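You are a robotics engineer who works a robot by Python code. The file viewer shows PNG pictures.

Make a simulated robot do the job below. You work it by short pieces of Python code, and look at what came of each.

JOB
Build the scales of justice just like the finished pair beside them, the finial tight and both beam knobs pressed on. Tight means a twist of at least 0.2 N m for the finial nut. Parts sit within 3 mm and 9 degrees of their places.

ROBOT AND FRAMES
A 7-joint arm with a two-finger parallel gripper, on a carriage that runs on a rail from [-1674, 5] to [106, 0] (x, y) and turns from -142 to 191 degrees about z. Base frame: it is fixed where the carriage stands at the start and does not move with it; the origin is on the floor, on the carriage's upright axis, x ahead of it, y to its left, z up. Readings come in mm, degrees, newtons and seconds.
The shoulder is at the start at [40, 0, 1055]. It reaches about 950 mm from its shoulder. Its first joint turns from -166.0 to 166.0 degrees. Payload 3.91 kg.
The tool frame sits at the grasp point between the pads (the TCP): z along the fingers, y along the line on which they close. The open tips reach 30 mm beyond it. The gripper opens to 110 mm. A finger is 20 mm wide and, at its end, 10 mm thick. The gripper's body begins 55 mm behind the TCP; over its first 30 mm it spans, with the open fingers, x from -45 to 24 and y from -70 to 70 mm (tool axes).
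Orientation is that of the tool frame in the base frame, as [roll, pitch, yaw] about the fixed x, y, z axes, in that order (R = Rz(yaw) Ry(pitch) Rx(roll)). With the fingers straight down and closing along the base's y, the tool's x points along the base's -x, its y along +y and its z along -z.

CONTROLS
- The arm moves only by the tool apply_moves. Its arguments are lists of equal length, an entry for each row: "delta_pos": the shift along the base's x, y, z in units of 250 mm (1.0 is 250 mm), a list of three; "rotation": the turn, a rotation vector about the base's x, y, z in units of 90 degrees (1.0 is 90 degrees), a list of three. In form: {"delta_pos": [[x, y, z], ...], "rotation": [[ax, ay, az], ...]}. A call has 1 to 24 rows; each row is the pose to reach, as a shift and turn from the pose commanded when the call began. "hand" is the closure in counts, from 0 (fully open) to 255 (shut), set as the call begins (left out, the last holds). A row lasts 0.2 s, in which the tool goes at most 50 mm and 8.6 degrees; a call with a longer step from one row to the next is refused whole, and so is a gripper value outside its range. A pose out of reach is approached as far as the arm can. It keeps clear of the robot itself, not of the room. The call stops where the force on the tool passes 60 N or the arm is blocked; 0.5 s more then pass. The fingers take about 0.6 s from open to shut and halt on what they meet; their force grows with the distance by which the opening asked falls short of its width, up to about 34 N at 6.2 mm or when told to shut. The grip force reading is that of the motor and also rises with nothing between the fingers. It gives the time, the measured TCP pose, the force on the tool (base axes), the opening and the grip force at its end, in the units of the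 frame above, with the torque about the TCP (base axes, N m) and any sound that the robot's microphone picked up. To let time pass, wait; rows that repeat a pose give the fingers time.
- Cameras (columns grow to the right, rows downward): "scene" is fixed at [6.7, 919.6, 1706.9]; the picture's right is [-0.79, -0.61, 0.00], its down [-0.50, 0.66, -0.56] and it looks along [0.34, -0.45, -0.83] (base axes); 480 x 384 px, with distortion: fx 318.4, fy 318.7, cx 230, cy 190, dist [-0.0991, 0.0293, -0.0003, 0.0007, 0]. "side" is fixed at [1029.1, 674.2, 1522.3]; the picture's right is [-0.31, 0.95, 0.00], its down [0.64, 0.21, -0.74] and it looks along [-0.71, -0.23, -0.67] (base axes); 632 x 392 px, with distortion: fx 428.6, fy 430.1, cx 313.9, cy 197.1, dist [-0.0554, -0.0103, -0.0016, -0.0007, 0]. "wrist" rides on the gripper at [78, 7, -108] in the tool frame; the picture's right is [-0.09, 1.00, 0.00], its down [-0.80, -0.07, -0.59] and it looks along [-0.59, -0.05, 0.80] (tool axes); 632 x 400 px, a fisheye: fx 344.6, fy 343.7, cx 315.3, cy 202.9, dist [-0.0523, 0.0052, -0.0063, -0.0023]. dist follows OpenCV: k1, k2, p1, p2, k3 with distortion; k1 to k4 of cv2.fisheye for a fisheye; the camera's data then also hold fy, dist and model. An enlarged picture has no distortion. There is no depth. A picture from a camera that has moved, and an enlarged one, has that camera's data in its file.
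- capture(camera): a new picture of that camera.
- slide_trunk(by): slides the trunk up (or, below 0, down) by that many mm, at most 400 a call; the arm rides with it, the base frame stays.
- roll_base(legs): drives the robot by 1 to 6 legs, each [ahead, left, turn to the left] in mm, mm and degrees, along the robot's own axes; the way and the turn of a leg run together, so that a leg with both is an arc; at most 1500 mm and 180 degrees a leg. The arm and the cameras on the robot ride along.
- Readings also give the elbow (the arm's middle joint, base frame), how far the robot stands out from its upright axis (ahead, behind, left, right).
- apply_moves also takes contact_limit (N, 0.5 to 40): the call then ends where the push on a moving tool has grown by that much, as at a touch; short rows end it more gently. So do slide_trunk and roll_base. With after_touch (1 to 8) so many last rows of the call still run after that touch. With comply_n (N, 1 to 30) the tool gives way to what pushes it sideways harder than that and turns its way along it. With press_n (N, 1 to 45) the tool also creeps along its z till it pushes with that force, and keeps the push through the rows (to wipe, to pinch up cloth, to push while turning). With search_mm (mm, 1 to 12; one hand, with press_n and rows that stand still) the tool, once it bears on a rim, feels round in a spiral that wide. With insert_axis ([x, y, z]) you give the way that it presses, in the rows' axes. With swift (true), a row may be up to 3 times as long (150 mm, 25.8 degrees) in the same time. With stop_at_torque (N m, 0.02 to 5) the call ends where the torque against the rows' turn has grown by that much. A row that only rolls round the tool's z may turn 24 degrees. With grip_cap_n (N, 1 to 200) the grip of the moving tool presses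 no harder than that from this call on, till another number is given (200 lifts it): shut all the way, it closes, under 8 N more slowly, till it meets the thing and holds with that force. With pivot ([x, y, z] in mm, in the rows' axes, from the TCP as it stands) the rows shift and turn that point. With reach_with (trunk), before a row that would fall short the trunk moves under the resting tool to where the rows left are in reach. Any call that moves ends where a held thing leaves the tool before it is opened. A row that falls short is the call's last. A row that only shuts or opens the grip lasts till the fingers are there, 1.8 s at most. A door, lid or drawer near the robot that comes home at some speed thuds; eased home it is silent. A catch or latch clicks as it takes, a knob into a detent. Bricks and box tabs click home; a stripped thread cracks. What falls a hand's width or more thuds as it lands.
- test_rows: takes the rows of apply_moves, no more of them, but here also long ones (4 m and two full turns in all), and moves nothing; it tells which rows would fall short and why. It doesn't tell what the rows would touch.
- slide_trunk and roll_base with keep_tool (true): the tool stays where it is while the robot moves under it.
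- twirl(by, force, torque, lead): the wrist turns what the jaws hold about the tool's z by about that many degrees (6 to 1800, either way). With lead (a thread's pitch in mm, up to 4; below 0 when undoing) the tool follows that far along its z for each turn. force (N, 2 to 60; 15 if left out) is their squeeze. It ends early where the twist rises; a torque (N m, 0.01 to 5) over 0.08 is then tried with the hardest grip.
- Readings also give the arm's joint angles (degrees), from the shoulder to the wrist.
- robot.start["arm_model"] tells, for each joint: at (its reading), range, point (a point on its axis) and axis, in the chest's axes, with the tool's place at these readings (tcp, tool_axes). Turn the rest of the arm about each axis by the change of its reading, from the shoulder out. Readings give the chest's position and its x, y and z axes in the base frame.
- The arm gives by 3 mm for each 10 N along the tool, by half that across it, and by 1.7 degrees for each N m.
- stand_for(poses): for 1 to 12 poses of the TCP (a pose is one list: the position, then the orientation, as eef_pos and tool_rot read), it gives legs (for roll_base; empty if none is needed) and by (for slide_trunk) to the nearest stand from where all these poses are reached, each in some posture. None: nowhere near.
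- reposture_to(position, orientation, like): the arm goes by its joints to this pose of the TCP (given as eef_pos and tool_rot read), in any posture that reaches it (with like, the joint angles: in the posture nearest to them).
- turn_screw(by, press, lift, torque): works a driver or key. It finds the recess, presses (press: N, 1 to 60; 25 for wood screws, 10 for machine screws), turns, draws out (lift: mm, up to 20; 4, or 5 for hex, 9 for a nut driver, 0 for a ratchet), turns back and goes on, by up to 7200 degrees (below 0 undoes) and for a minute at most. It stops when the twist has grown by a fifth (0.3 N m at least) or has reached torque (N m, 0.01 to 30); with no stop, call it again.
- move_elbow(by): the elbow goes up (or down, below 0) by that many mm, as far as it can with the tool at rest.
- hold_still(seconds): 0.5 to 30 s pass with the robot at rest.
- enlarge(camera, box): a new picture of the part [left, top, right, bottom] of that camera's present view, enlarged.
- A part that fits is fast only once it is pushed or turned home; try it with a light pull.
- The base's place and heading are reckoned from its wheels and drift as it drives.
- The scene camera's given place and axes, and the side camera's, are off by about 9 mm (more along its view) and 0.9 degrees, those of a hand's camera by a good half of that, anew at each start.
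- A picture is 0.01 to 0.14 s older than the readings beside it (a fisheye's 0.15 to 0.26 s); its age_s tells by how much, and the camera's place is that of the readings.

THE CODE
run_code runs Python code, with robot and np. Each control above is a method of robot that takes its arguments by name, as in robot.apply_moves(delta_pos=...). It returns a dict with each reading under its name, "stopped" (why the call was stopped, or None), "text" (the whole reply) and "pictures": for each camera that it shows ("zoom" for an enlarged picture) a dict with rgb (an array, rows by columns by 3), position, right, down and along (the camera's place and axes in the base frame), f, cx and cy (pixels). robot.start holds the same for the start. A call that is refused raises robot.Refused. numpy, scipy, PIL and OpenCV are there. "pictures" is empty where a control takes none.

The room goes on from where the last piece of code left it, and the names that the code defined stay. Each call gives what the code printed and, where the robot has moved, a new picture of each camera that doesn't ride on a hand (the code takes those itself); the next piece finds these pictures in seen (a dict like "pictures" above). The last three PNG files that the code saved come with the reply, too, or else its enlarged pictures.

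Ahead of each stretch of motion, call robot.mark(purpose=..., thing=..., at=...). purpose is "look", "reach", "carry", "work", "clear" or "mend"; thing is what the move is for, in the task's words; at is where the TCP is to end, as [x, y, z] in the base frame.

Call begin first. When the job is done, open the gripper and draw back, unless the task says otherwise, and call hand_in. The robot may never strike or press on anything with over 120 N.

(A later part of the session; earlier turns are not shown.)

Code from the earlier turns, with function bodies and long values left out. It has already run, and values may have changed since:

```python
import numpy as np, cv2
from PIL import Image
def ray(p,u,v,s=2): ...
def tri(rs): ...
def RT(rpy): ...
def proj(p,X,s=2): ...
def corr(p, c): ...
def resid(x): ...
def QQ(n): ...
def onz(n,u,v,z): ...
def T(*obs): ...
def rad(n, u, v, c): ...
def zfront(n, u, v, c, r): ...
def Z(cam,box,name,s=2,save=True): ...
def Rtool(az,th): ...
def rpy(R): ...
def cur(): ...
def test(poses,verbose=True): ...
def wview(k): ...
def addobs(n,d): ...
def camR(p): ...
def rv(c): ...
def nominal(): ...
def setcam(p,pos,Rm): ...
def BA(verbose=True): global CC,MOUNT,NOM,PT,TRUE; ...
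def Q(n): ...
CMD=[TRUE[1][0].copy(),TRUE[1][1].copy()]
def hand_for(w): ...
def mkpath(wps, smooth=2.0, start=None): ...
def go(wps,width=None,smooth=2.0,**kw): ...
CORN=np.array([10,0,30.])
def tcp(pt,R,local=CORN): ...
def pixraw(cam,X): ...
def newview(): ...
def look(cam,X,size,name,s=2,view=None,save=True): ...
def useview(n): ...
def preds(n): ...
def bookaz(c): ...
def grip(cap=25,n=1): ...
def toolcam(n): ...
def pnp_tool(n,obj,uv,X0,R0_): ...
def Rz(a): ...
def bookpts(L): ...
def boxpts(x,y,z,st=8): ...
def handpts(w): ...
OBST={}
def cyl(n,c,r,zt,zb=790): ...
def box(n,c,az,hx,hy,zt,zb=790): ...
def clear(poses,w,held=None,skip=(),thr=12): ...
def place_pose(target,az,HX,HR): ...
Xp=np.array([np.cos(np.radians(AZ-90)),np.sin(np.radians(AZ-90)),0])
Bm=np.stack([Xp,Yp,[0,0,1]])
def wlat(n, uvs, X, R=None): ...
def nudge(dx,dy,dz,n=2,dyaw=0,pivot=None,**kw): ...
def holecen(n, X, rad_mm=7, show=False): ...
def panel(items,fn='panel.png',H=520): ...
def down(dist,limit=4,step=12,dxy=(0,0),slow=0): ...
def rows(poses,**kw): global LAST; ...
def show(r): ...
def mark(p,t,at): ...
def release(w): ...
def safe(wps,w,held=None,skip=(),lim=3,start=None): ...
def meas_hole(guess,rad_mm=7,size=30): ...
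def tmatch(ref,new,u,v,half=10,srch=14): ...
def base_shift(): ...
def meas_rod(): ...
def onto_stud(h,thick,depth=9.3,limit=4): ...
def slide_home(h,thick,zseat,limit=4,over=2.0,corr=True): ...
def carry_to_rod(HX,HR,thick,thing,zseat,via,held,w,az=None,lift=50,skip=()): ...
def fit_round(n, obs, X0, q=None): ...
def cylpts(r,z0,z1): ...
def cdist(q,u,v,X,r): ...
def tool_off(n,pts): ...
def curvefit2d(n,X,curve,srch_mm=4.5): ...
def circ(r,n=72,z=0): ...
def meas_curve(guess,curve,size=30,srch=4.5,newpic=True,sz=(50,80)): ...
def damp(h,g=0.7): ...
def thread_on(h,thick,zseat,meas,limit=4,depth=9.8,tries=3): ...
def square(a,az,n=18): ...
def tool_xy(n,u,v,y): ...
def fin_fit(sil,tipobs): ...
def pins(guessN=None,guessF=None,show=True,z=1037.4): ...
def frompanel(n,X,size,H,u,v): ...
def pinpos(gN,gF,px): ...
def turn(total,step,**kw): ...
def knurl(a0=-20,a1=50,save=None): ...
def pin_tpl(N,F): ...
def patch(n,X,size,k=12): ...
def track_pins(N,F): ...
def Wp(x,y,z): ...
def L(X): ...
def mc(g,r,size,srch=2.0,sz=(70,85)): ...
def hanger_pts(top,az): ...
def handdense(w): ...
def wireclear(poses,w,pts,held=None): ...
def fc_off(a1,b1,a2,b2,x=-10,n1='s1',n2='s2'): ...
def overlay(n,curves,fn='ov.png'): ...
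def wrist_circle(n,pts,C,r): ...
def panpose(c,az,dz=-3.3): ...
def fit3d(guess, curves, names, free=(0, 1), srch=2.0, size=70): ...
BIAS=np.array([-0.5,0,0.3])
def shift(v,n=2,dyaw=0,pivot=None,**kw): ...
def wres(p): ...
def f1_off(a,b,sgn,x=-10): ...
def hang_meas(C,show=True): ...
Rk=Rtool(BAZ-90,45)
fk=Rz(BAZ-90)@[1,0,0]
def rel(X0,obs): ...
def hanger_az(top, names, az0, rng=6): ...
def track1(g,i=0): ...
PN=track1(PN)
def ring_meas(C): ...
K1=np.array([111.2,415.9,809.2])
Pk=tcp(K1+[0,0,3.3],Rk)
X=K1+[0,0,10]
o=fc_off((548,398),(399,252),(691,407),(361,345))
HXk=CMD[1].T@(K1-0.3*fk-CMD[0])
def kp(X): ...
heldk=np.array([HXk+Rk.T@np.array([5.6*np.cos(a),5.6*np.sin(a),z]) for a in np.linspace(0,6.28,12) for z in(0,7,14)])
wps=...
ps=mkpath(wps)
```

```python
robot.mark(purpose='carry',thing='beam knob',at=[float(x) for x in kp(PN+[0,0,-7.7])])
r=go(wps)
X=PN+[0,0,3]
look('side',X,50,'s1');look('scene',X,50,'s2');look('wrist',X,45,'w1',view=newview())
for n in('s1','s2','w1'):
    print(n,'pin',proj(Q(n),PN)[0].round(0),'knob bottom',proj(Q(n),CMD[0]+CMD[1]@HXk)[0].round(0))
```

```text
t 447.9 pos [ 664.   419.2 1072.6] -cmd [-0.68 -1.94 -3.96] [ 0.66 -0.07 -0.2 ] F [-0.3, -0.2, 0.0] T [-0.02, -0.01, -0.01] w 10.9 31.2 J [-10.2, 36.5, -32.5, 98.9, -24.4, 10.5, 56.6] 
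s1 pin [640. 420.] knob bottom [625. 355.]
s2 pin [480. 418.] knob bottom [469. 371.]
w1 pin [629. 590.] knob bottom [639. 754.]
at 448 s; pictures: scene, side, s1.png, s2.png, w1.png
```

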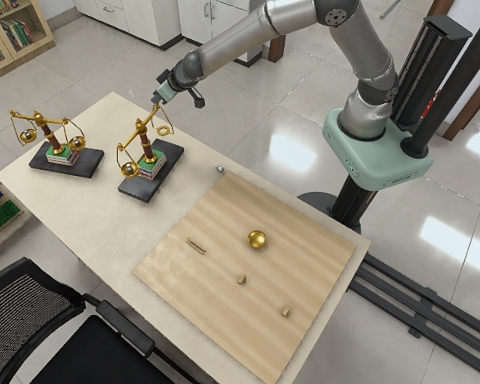

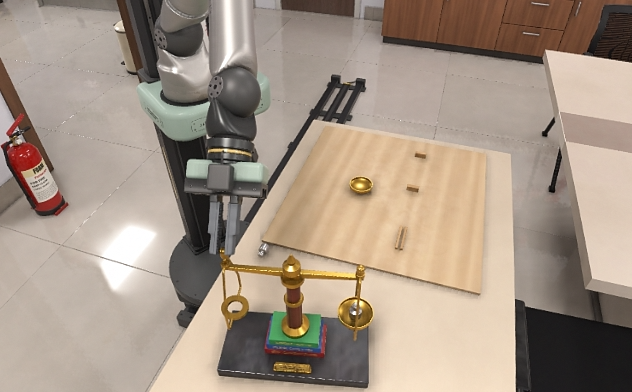

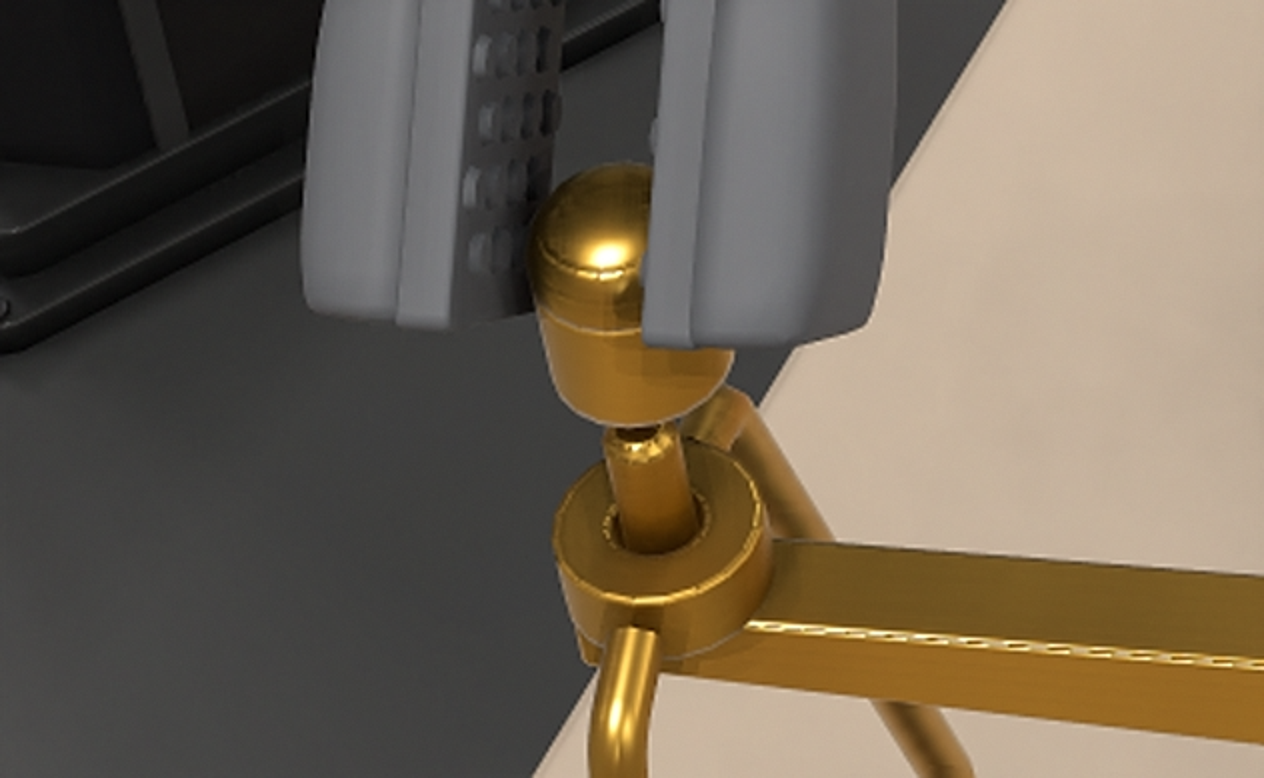

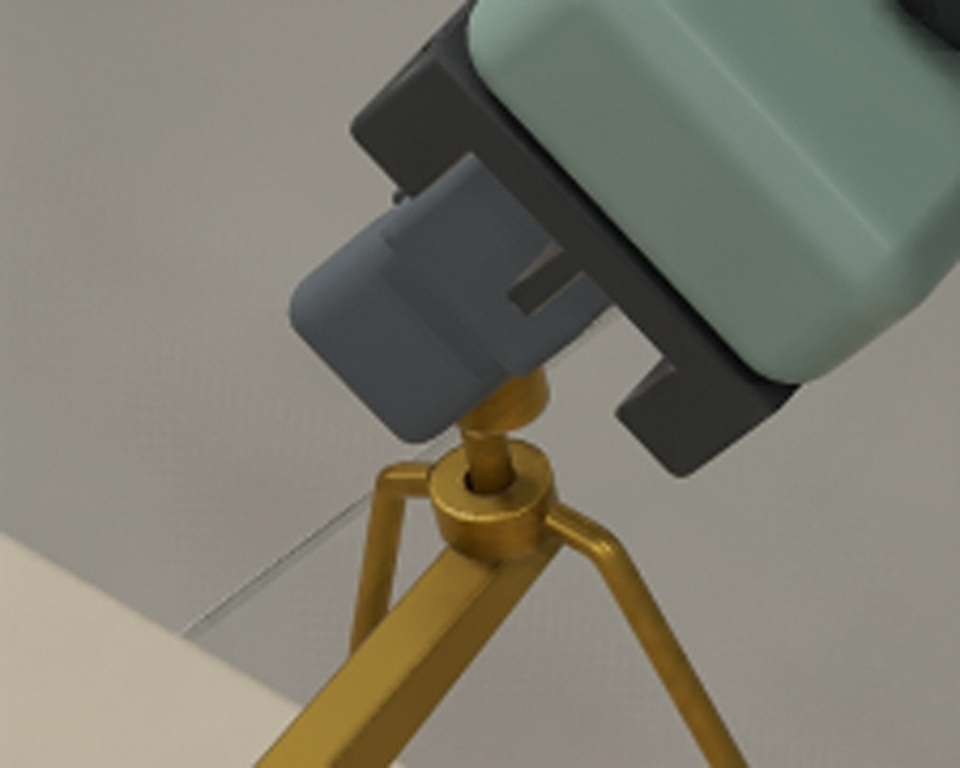

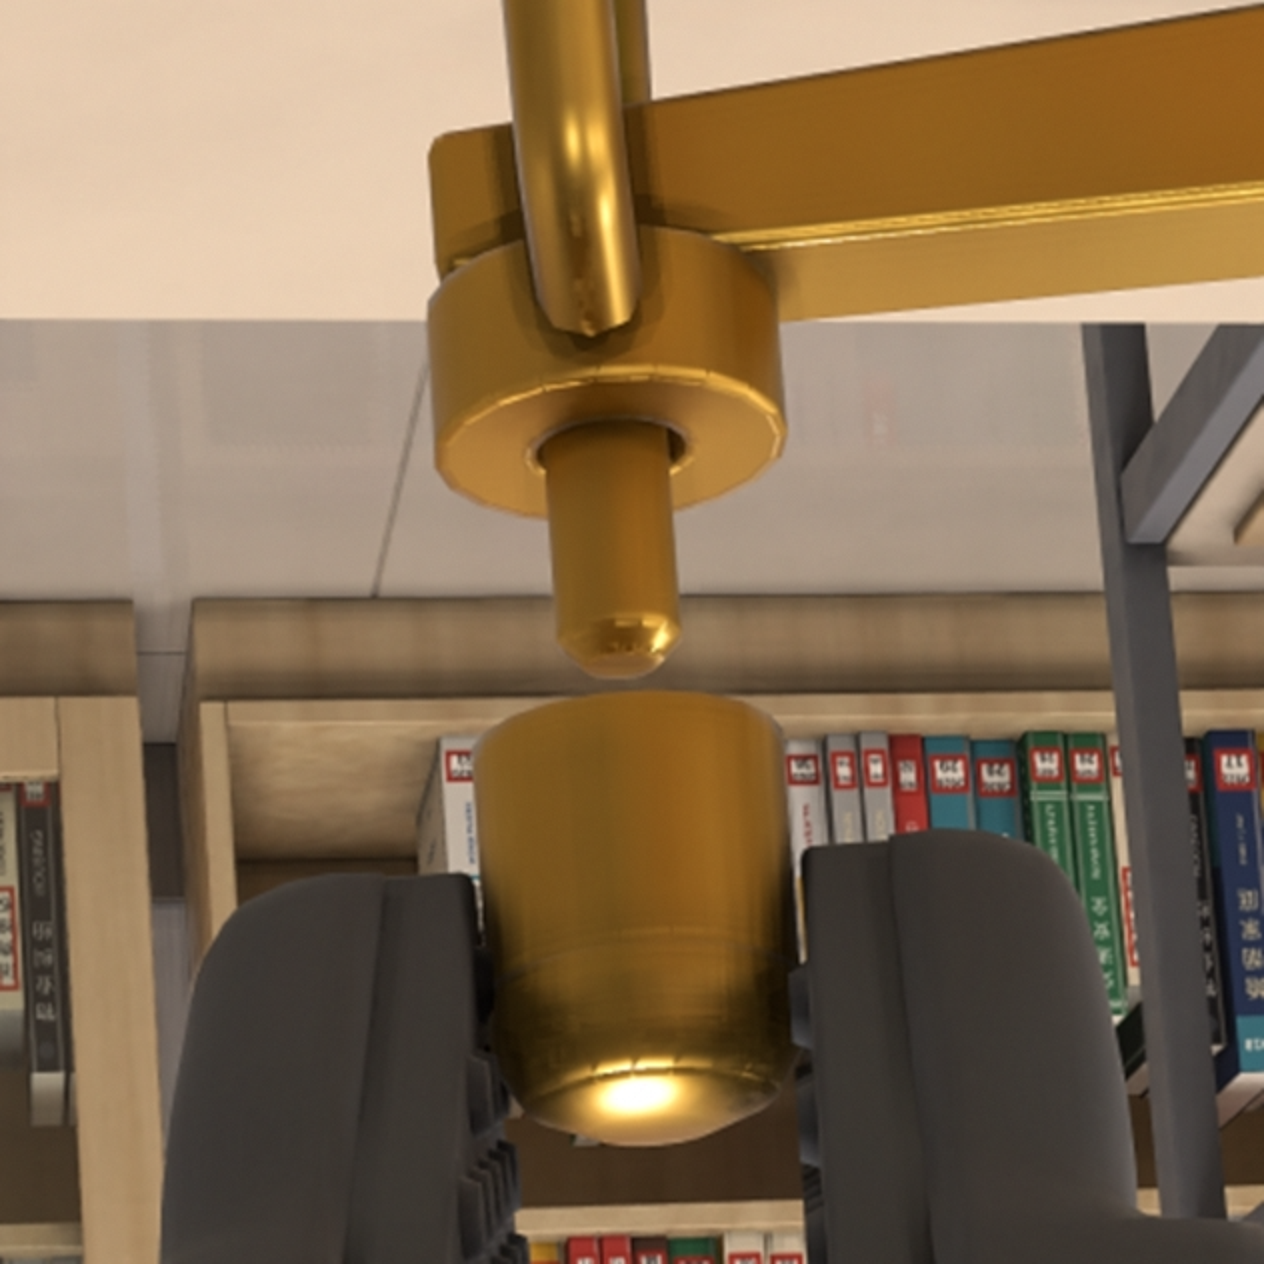

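```python
d1=rel(PN,[('s1',(641,422),(642,358)),('w1',(620,665),(630,748))])
d2=rel(PN,[('s1',(641,422),(642,358)),('s2',(480,417),(497,399))])
def overlay(names,curves,X,size=30):
    ims=[]
    for n in names:
        im=Image.fromarray(Q(n)['rgb']);q=Q(n)
        im=Image.open(n+'.png').convert('RGB');dr=ImageDraw.Draw(im)
        for c in curves:
            for p in c:
                u,v=proj(q,p)[0];dr.ellipse([u-1.2,v-1.2,u+1.2,v+1.2],fill=(0,255,255))
        u,v=proj(q,X)[0];d=(X-q['position'])@q['along'];h=size/2/d*q['f']*2
        ims.append(im.crop((int(u-h),int(v-h),int(u+h),int(v+h))).resize((600,600),Image.LANCZOS))
    Image.fromarray(np.hstack([np.array(i) for i in ims])).save('ov.png')
from PIL import ImageDraw
cc=lambda C,r,n=36:[C+[r*np.cos(a),r*np.sin(a),0] for a in np.linspace(0,2*np.pi,n,endpoint=False)]
overlay(['s1','s2'],[cc(PN+d2,5.6),cc(PN+d2+[0,0,8],5.6),cc(PN,1.3,12),cc(PN-[0,0,9.1],6.75)],PN+[0,0,3])
```

```text
knob-pin (x',y',z) [-1.97  0.23  4.08] res [ 0.05  0.01 -0.04  0.02]
knob-pin (x',y',z) [-2.75 -0.2   3.21] res [-0.06 -0.05 -0.05  0.06]
at 448 s; pictures: ov.png
```

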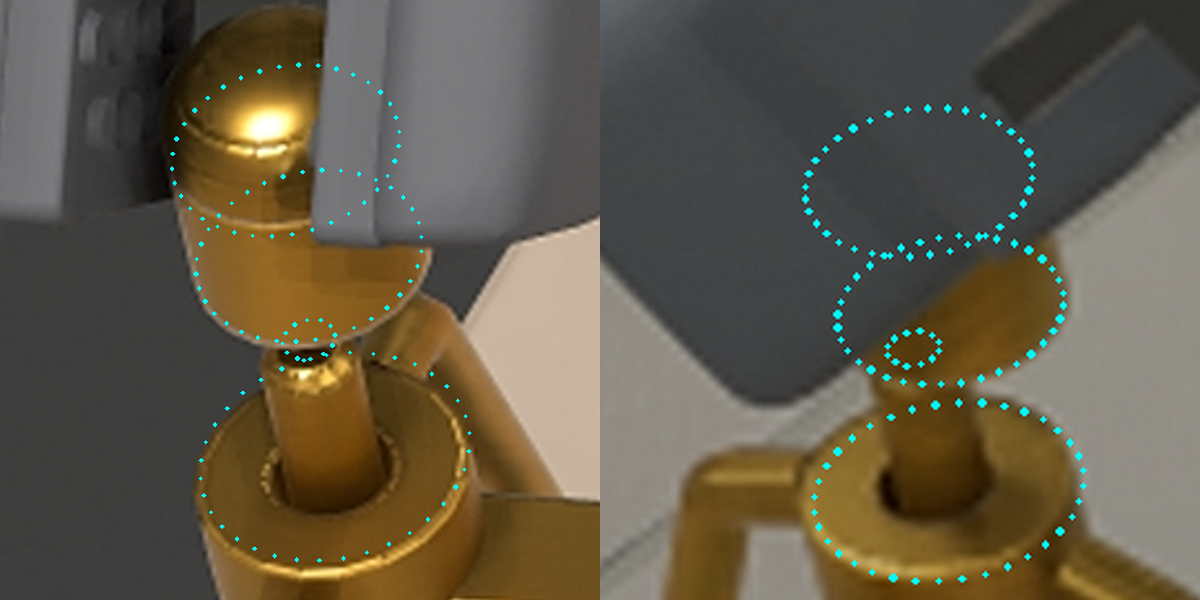

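```python
d=Bm.T@np.array([-2.6,0.0,3.3])
CMD[0]=kp(PN+d)
r=nudge(2.6,0,-1.5,n=2)
look('side',X,50,'s1');look('scene',X,50,'s2');look('wrist',X,45,'w1',view=newview())
for n in('s1','s2','w1'):
    print(n,'pin',proj(Q(n),PN)[0].round(0),'knob bottom',proj(Q(n),CMD[0]+CMD[1]@HXk)[0].round(0))
Kb=CMD[0]+CMD[1]@HXk
overlay(['s1','s2'],[cc(Kb,5.6),cc(Kb+[0,0,8],5.6),cc(PN-[0,0,9.1],6.75)],PN+[0,0,3])
```

```text
t 448.7 pos [ 666.6  419.7 1073.6] -cmd [ 1.92 -1.44  1.74] [ 0.66 -0.07 -0.2 ] F [0.0, 0.1, 0.0] T [0.01, 0.0, -0.05] w 10.9 30.3 J [-9.7, 36.7, -32.1, 98.4, -24.3, 10.6, 56.4] 
s1 pin [640. 420.] knob bottom [636. 402.]
s2 pin [480. 418.] knob bottom [477. 405.]
w1 pin [630. 580.] knob bottom [633. 627.]
at 449 s; pictures: scene, side, s2.png, w1.png, ov.png
```

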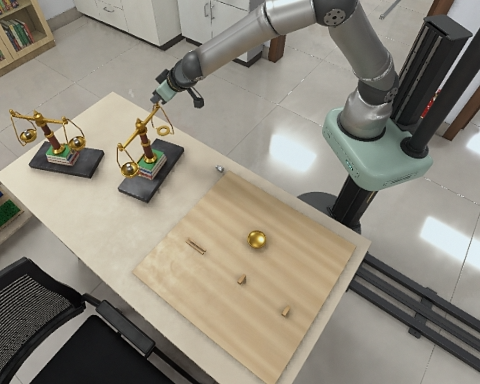

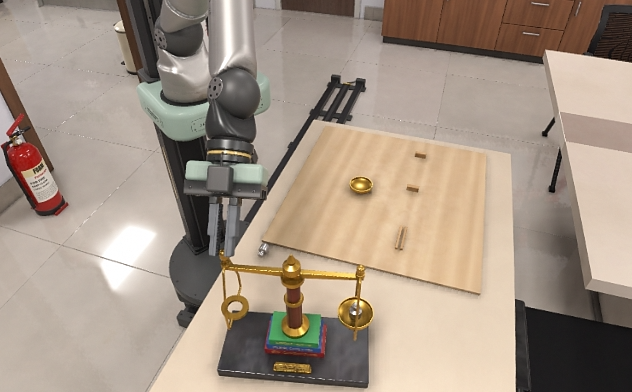

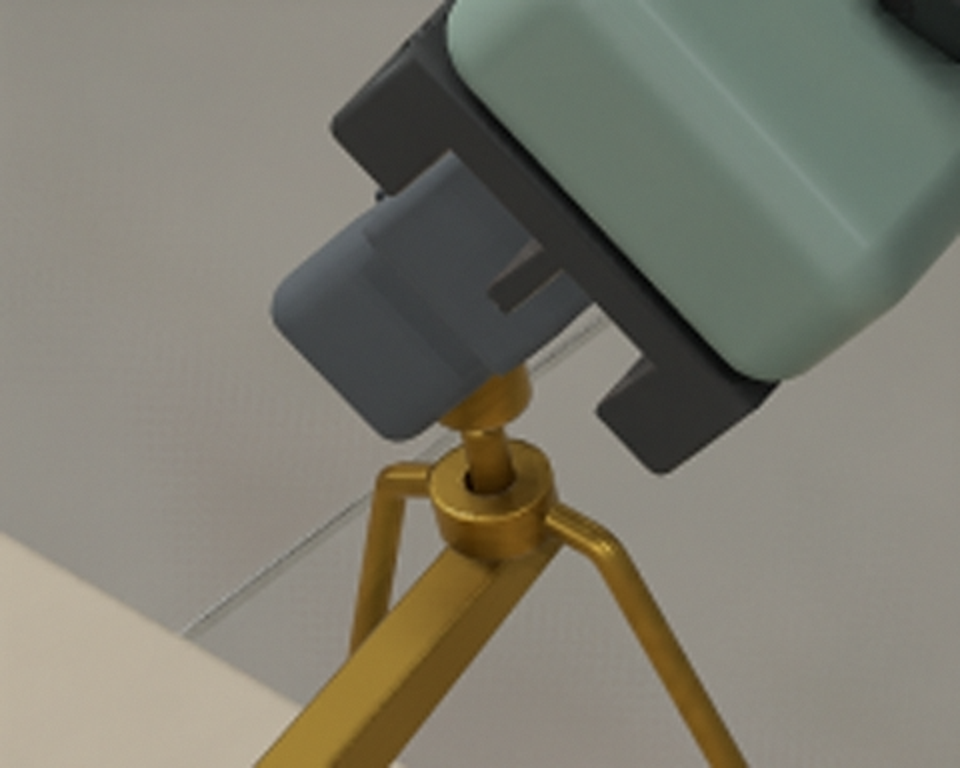

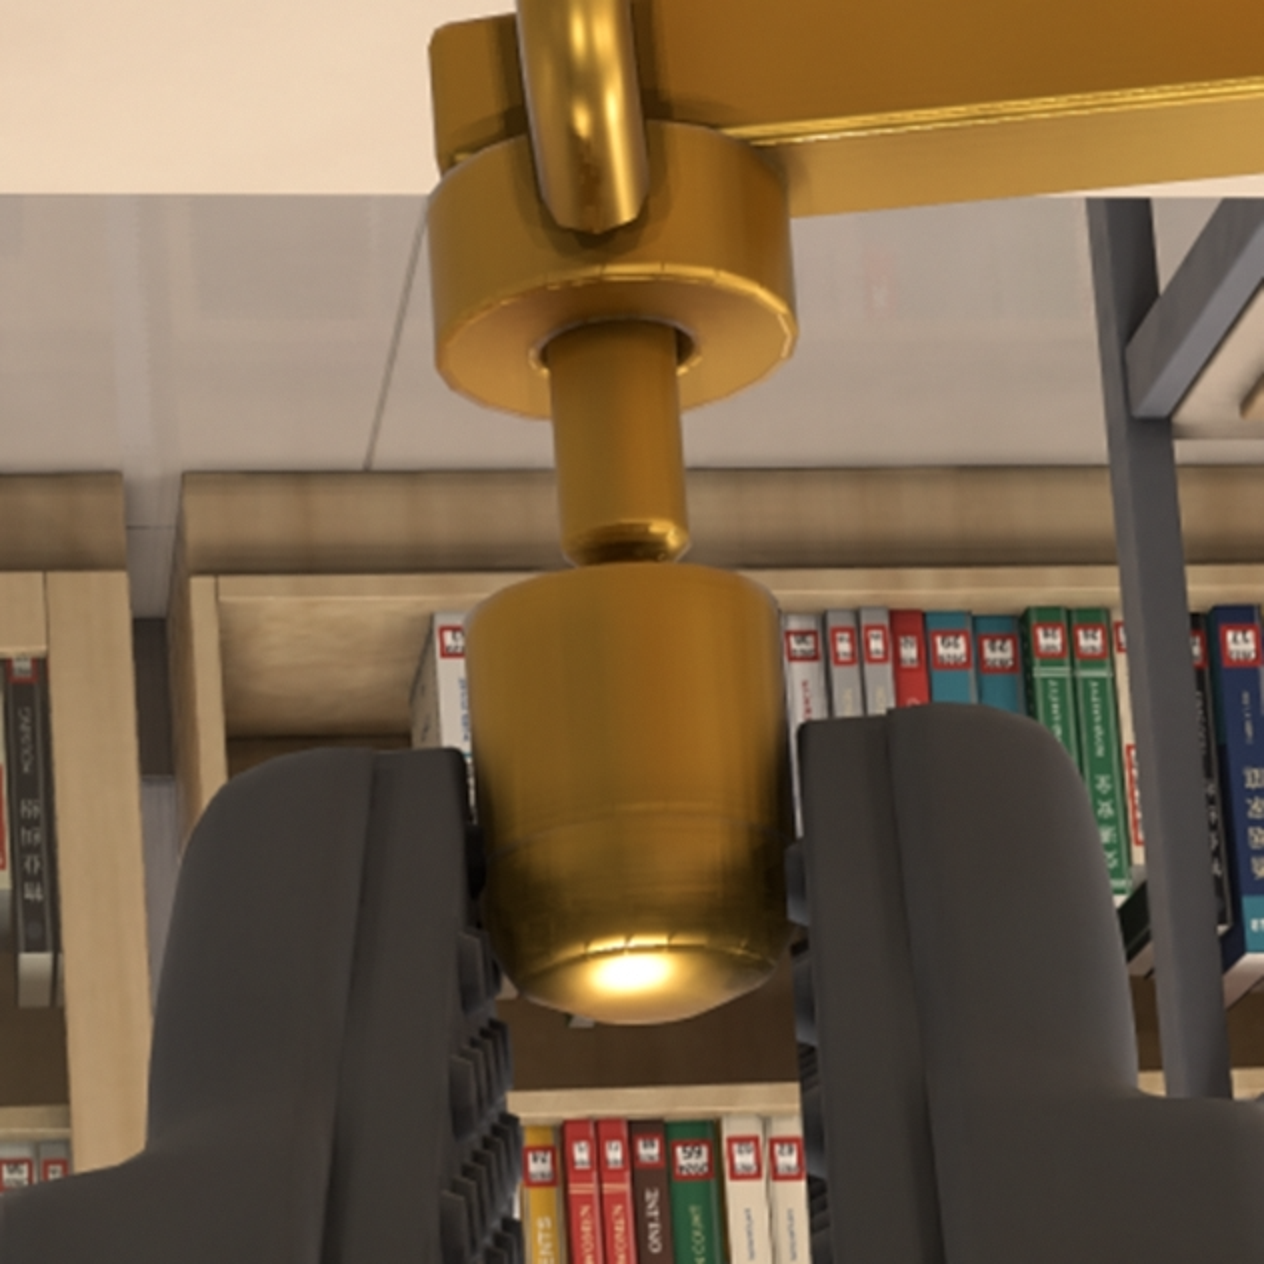

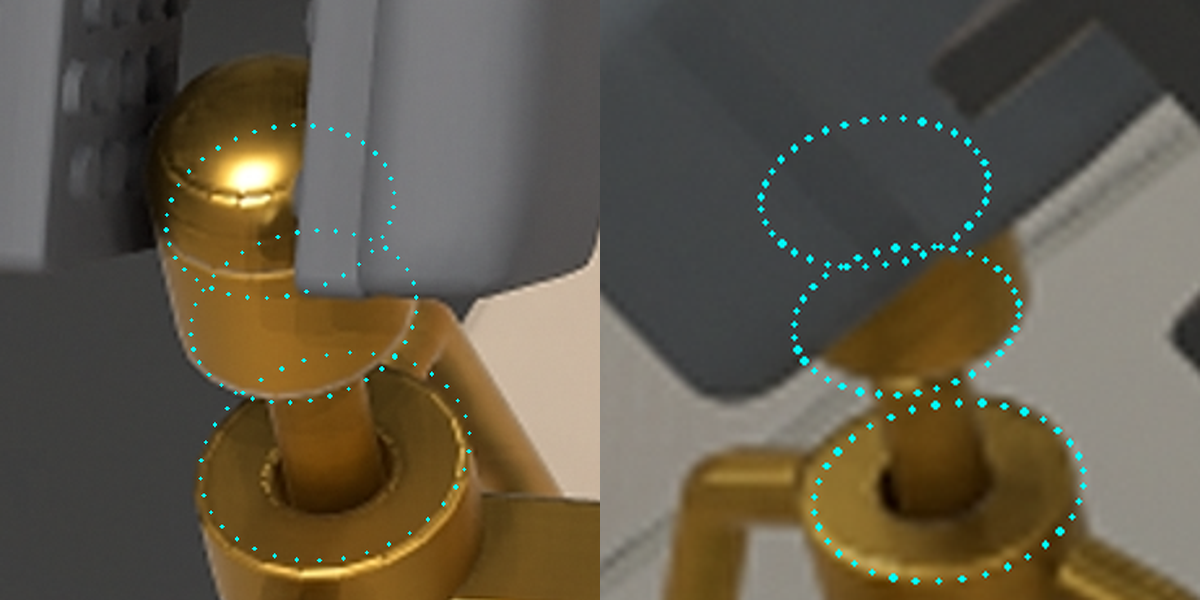

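```python
d1=rel(PN,[('s1',(641,422),(633.5,395.5)),('w1',(627,566),(622,620))])
d2=rel(PN,[('s1',(641,422),(633.5,395.5)),('s2',(480,417),(479.3,397))])
```

```text
knob-pin (x',y',z) [-0.37 -0.28  2.2 ] res [-0.01 -0.    0.01 -0.01]
knob-pin (x',y',z) [-0.21 -0.29  2.51] res [-0.11 -0.09 -0.08  0.11]
at 449 s; pictures: none, as the robot has not moved
```

```python
CMD[0]=kp(PN+Bm.T@np.array([-0.3,-0.28,2.35]))
ps=[(kp(PN+[0,0,z]),Rk) for z in (1.3,0,-1.5,-3.2,-5,-6.5,-7.7)]
r=rows(ps,contact_limit=2.5)
print(L(CMD[0]+CMD[1]@HXk))
X=PN+[0,0,-3]
look('side',X,50,'s1');look('scene',X,50,'s2');look('wrist',X,45,'w1',view=newview())
Kb=CMD[0]+CMD[1]@HXk
overlay(['s1','s2'],[cc(Kb,5.6),cc(Kb+[0,0,8],5.6),cc(PN-[0,0,9.1],6.75)],X)
```

```text
t 450.5 pos [ 666.8  420.4 1062.5] -cmd [ 2.12 -0.74  0.14] [ 0.66 -0.07 -0.2 ] F [0.1, -0.3, 0.4] T [-0.02, 0.03, 0.02] w 10.9 30.3 J [-10.1, 37.9, -32.8, 98.8, -24.1, 9.4, 57.0] 
[  -1.68  -99.29 1030.4 ]
at 451 s; pictures: scene, side, s2.png, w1.png, ov.png
```

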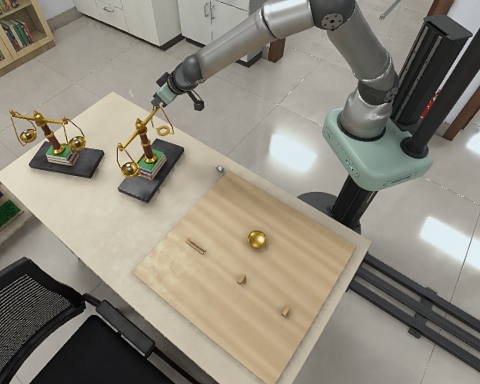

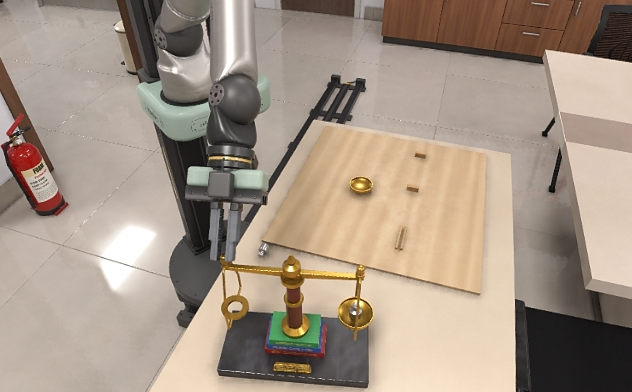

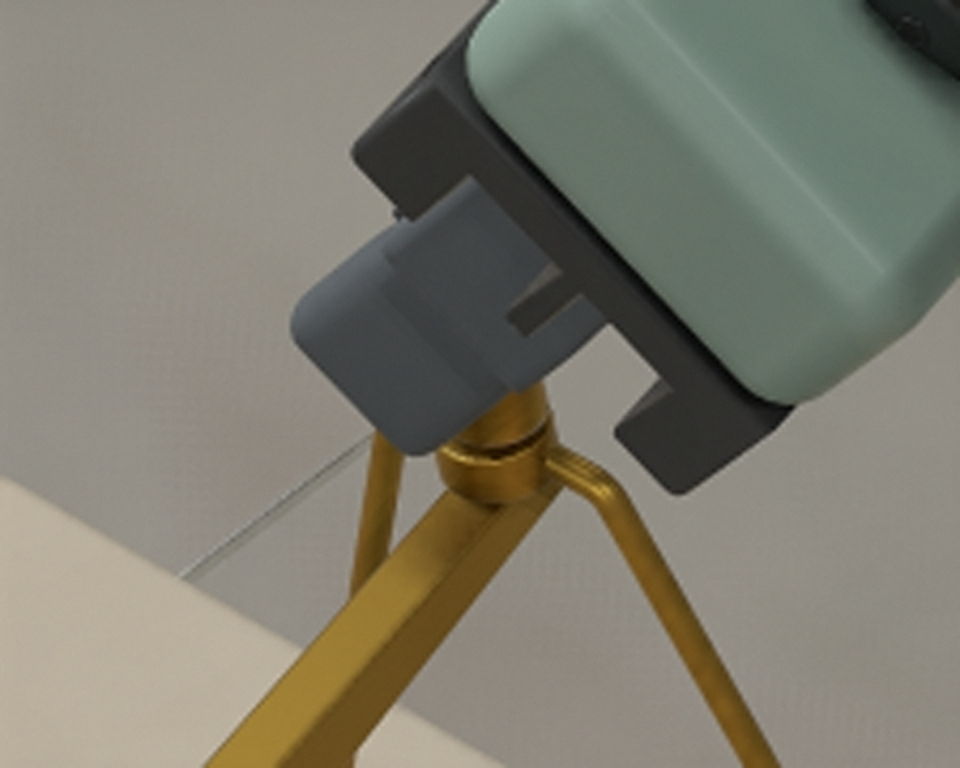

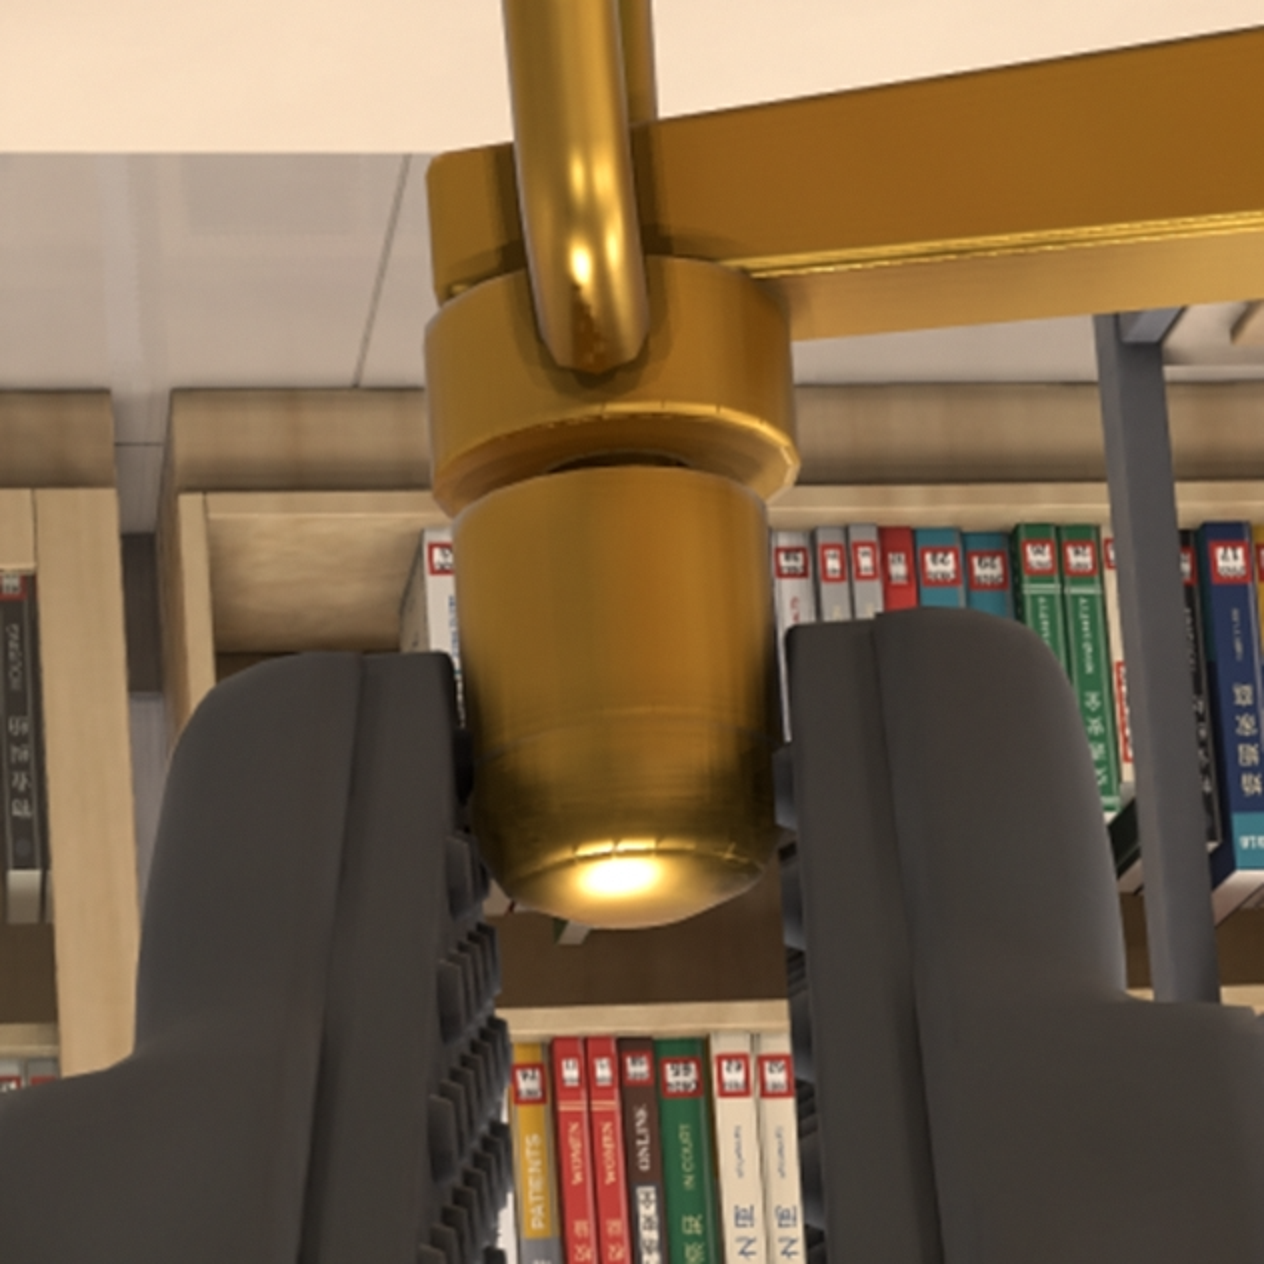

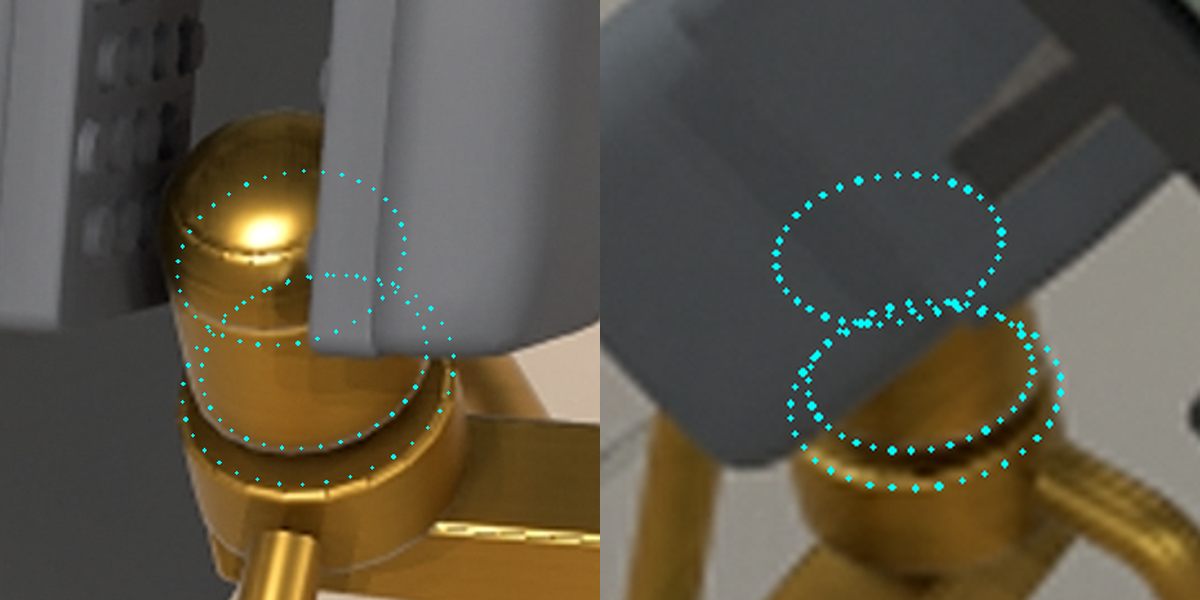

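```python
P0k=CMD[0].copy()
robot.mark(purpose='work',thing='beam knob',at=[float(x) for x in P0k-[0,0,2]])
ps=[(P0k+[0,0,-z]+fk*0.3*max(z-0.9,0),Rk) for z in (0.7,1.4,2.1,2.8,3.5,4.2)]
r=rows(ps,contact_limit=12)
print(r['text'])
look('side',X,50,'s1');look('scene',X,50,'s2');look('wrist',X,45,'w1',view=newview())
```

```text
t 452.0 pos [ 667.4  420.  1061.6] -cmd [ 1.75 -1.35  3.44] [ 0.65 -0.38 -0.27] F [-0.7, 0.1, 5.5] T [0.0, -0.05, 0.01] w 10.9 30.3 J [-10.2, 38.2, -33.0, 98.7, -24.0, 8.9, 57.1] 
   >> ['heard: snap']
t: 452.0
eef_pos: [667.4, 420.0, 1061.6]
tool_rot: [179.2, 45.5, -168.9]
contact_force: [-0.7, 0.1, 5.5]
wrist_torque: [0.0, -0.05, 0.01]
width: 10.9
finger_force: 30.3
joint angles: [-10.2, 38.2, -33.0, 98.7, -24.0, 8.9, 57.1]
elbow: [255.0, 260.9, 1406.2]
joints allow a turn about the tool's z of: [200.0, -270.0]
trunk travel left (down, up): [-573.0, 17.0]
robot x, y, heading: [103.1, 2.0, 55.7]
stands out: [695.0, 1212.0, 1714.0, 259.0]
chest position: [105.6, -0.6, 1126.7]
chest axes: [[0.5631, 0.8264, 0.0003], [-0.8264, 0.5631, 0.0], [-0.0002, -0.0002, 1.0]]
heard: snap
at 452 s; pictures: scene, side, s1.png, s2.png, w1.png
```

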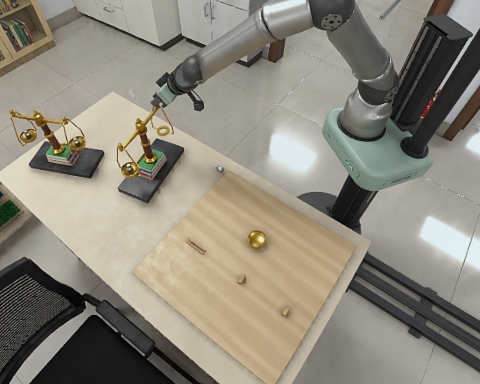

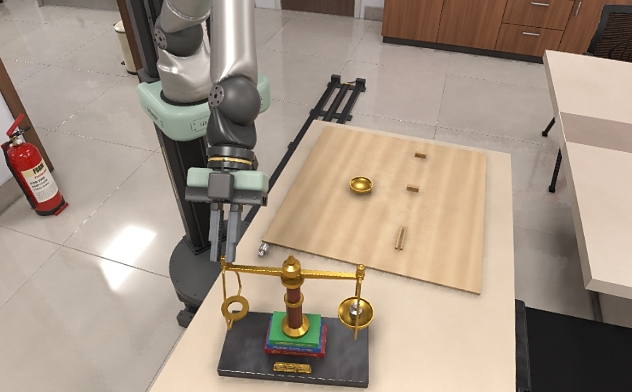

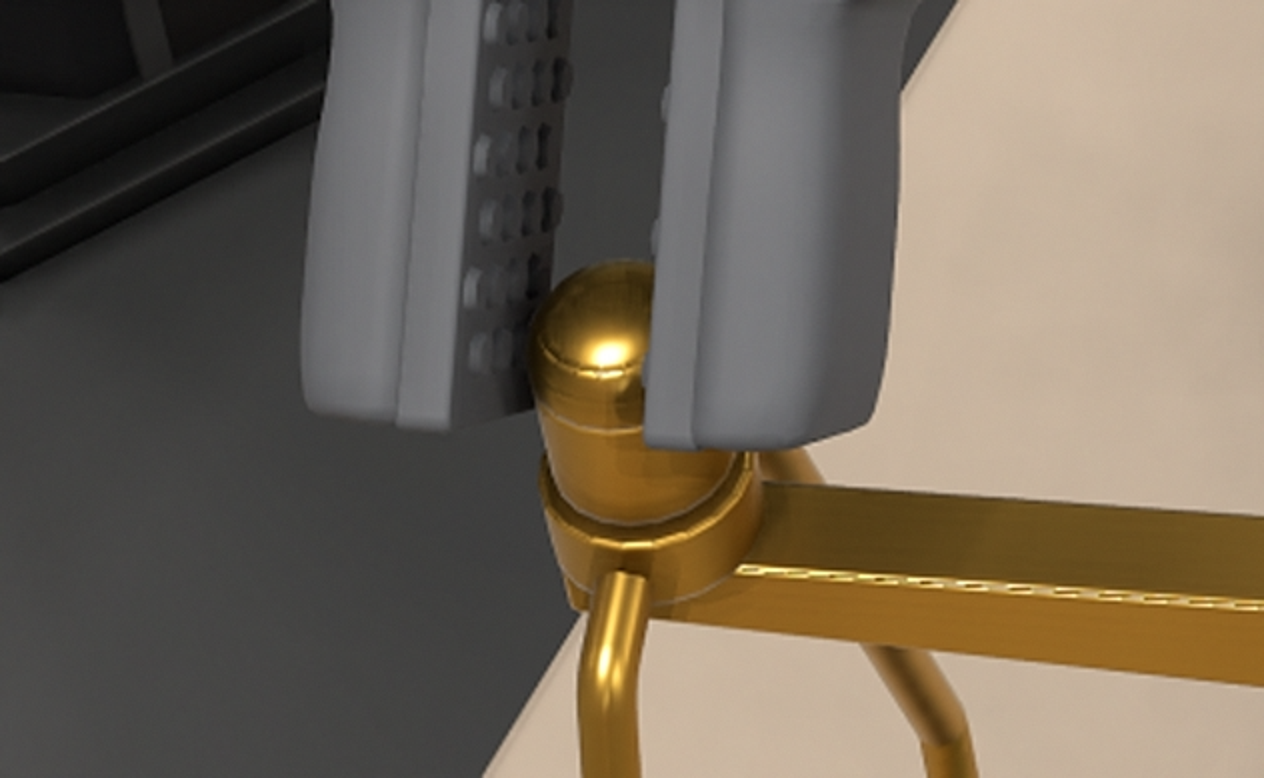

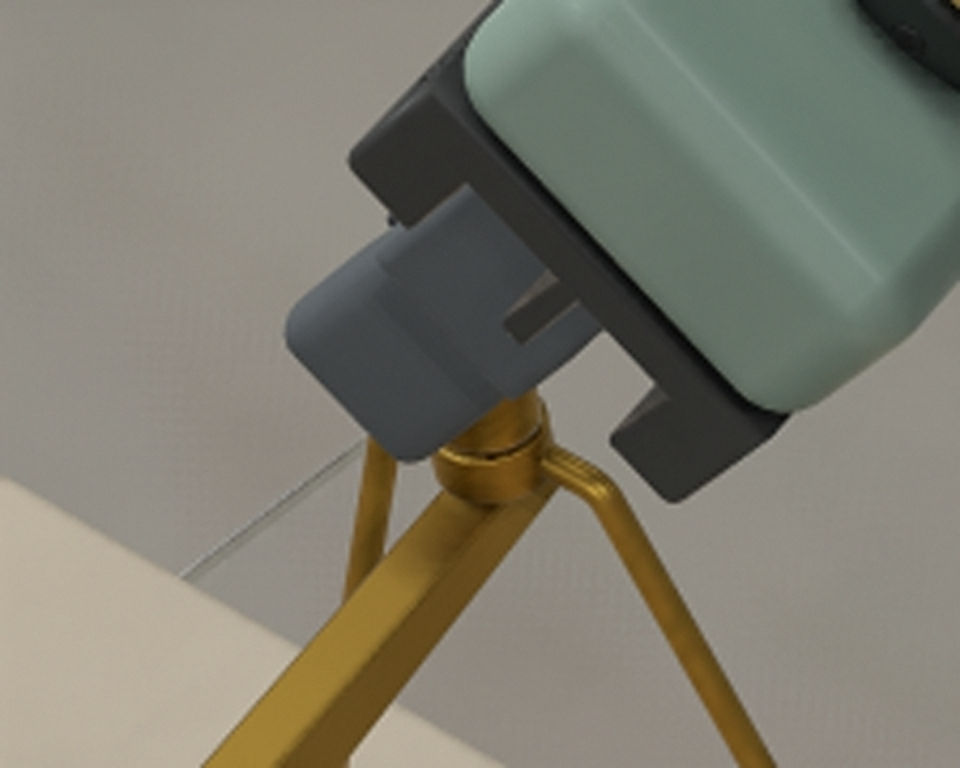

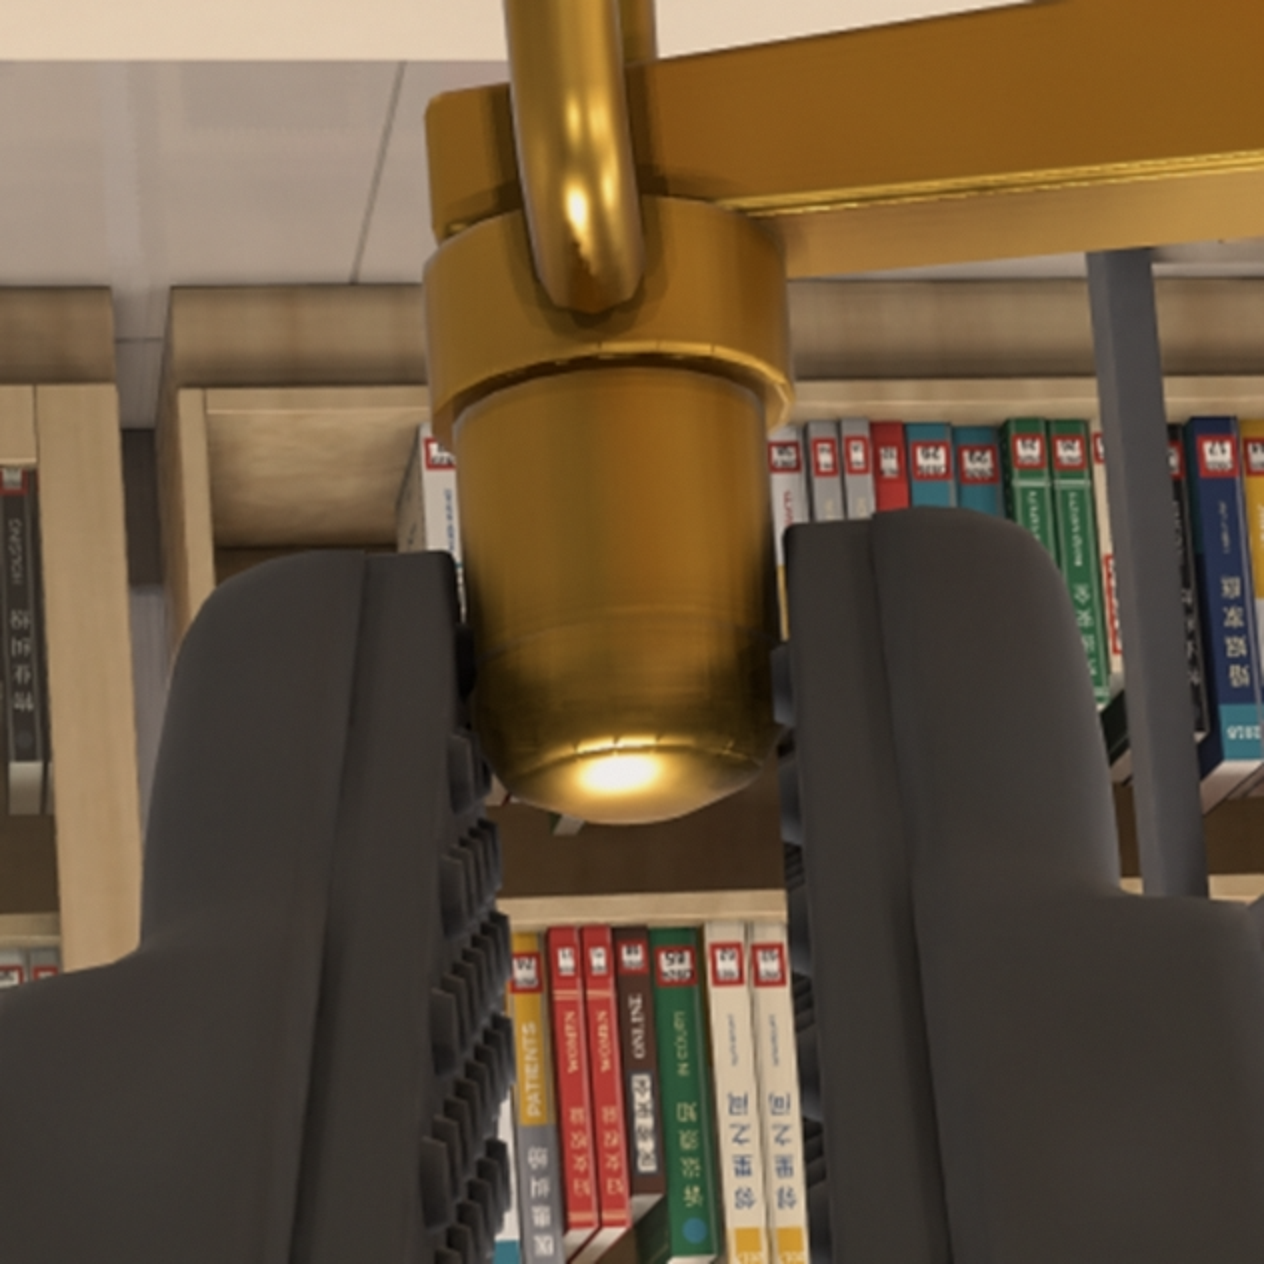

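```python
ps=[(P0k+[0,0,-z]+fk*0.3*(z-0.9),Rk) for z in (2.2,0.2,0.2)]
r=rows(ps)
look('side',X,50,'s1');look('wrist',X,45,'w1',view=newview())
```

```text
t 452.7 pos [ 668.6  419.8 1061.3] -cmd [ 4.12 -1.3  -0.86] [ 0.61 -0.18 -0.27] F [-0.1, 1.8, -1.1] T [0.0, -0.06, 0.03] w 10.9 30.2 J [-10.2, 38.0, -32.9, 98.8, -24.0, 9.2, 56.9]
at 453 s; pictures: scene, side, s1.png, w1.png
```

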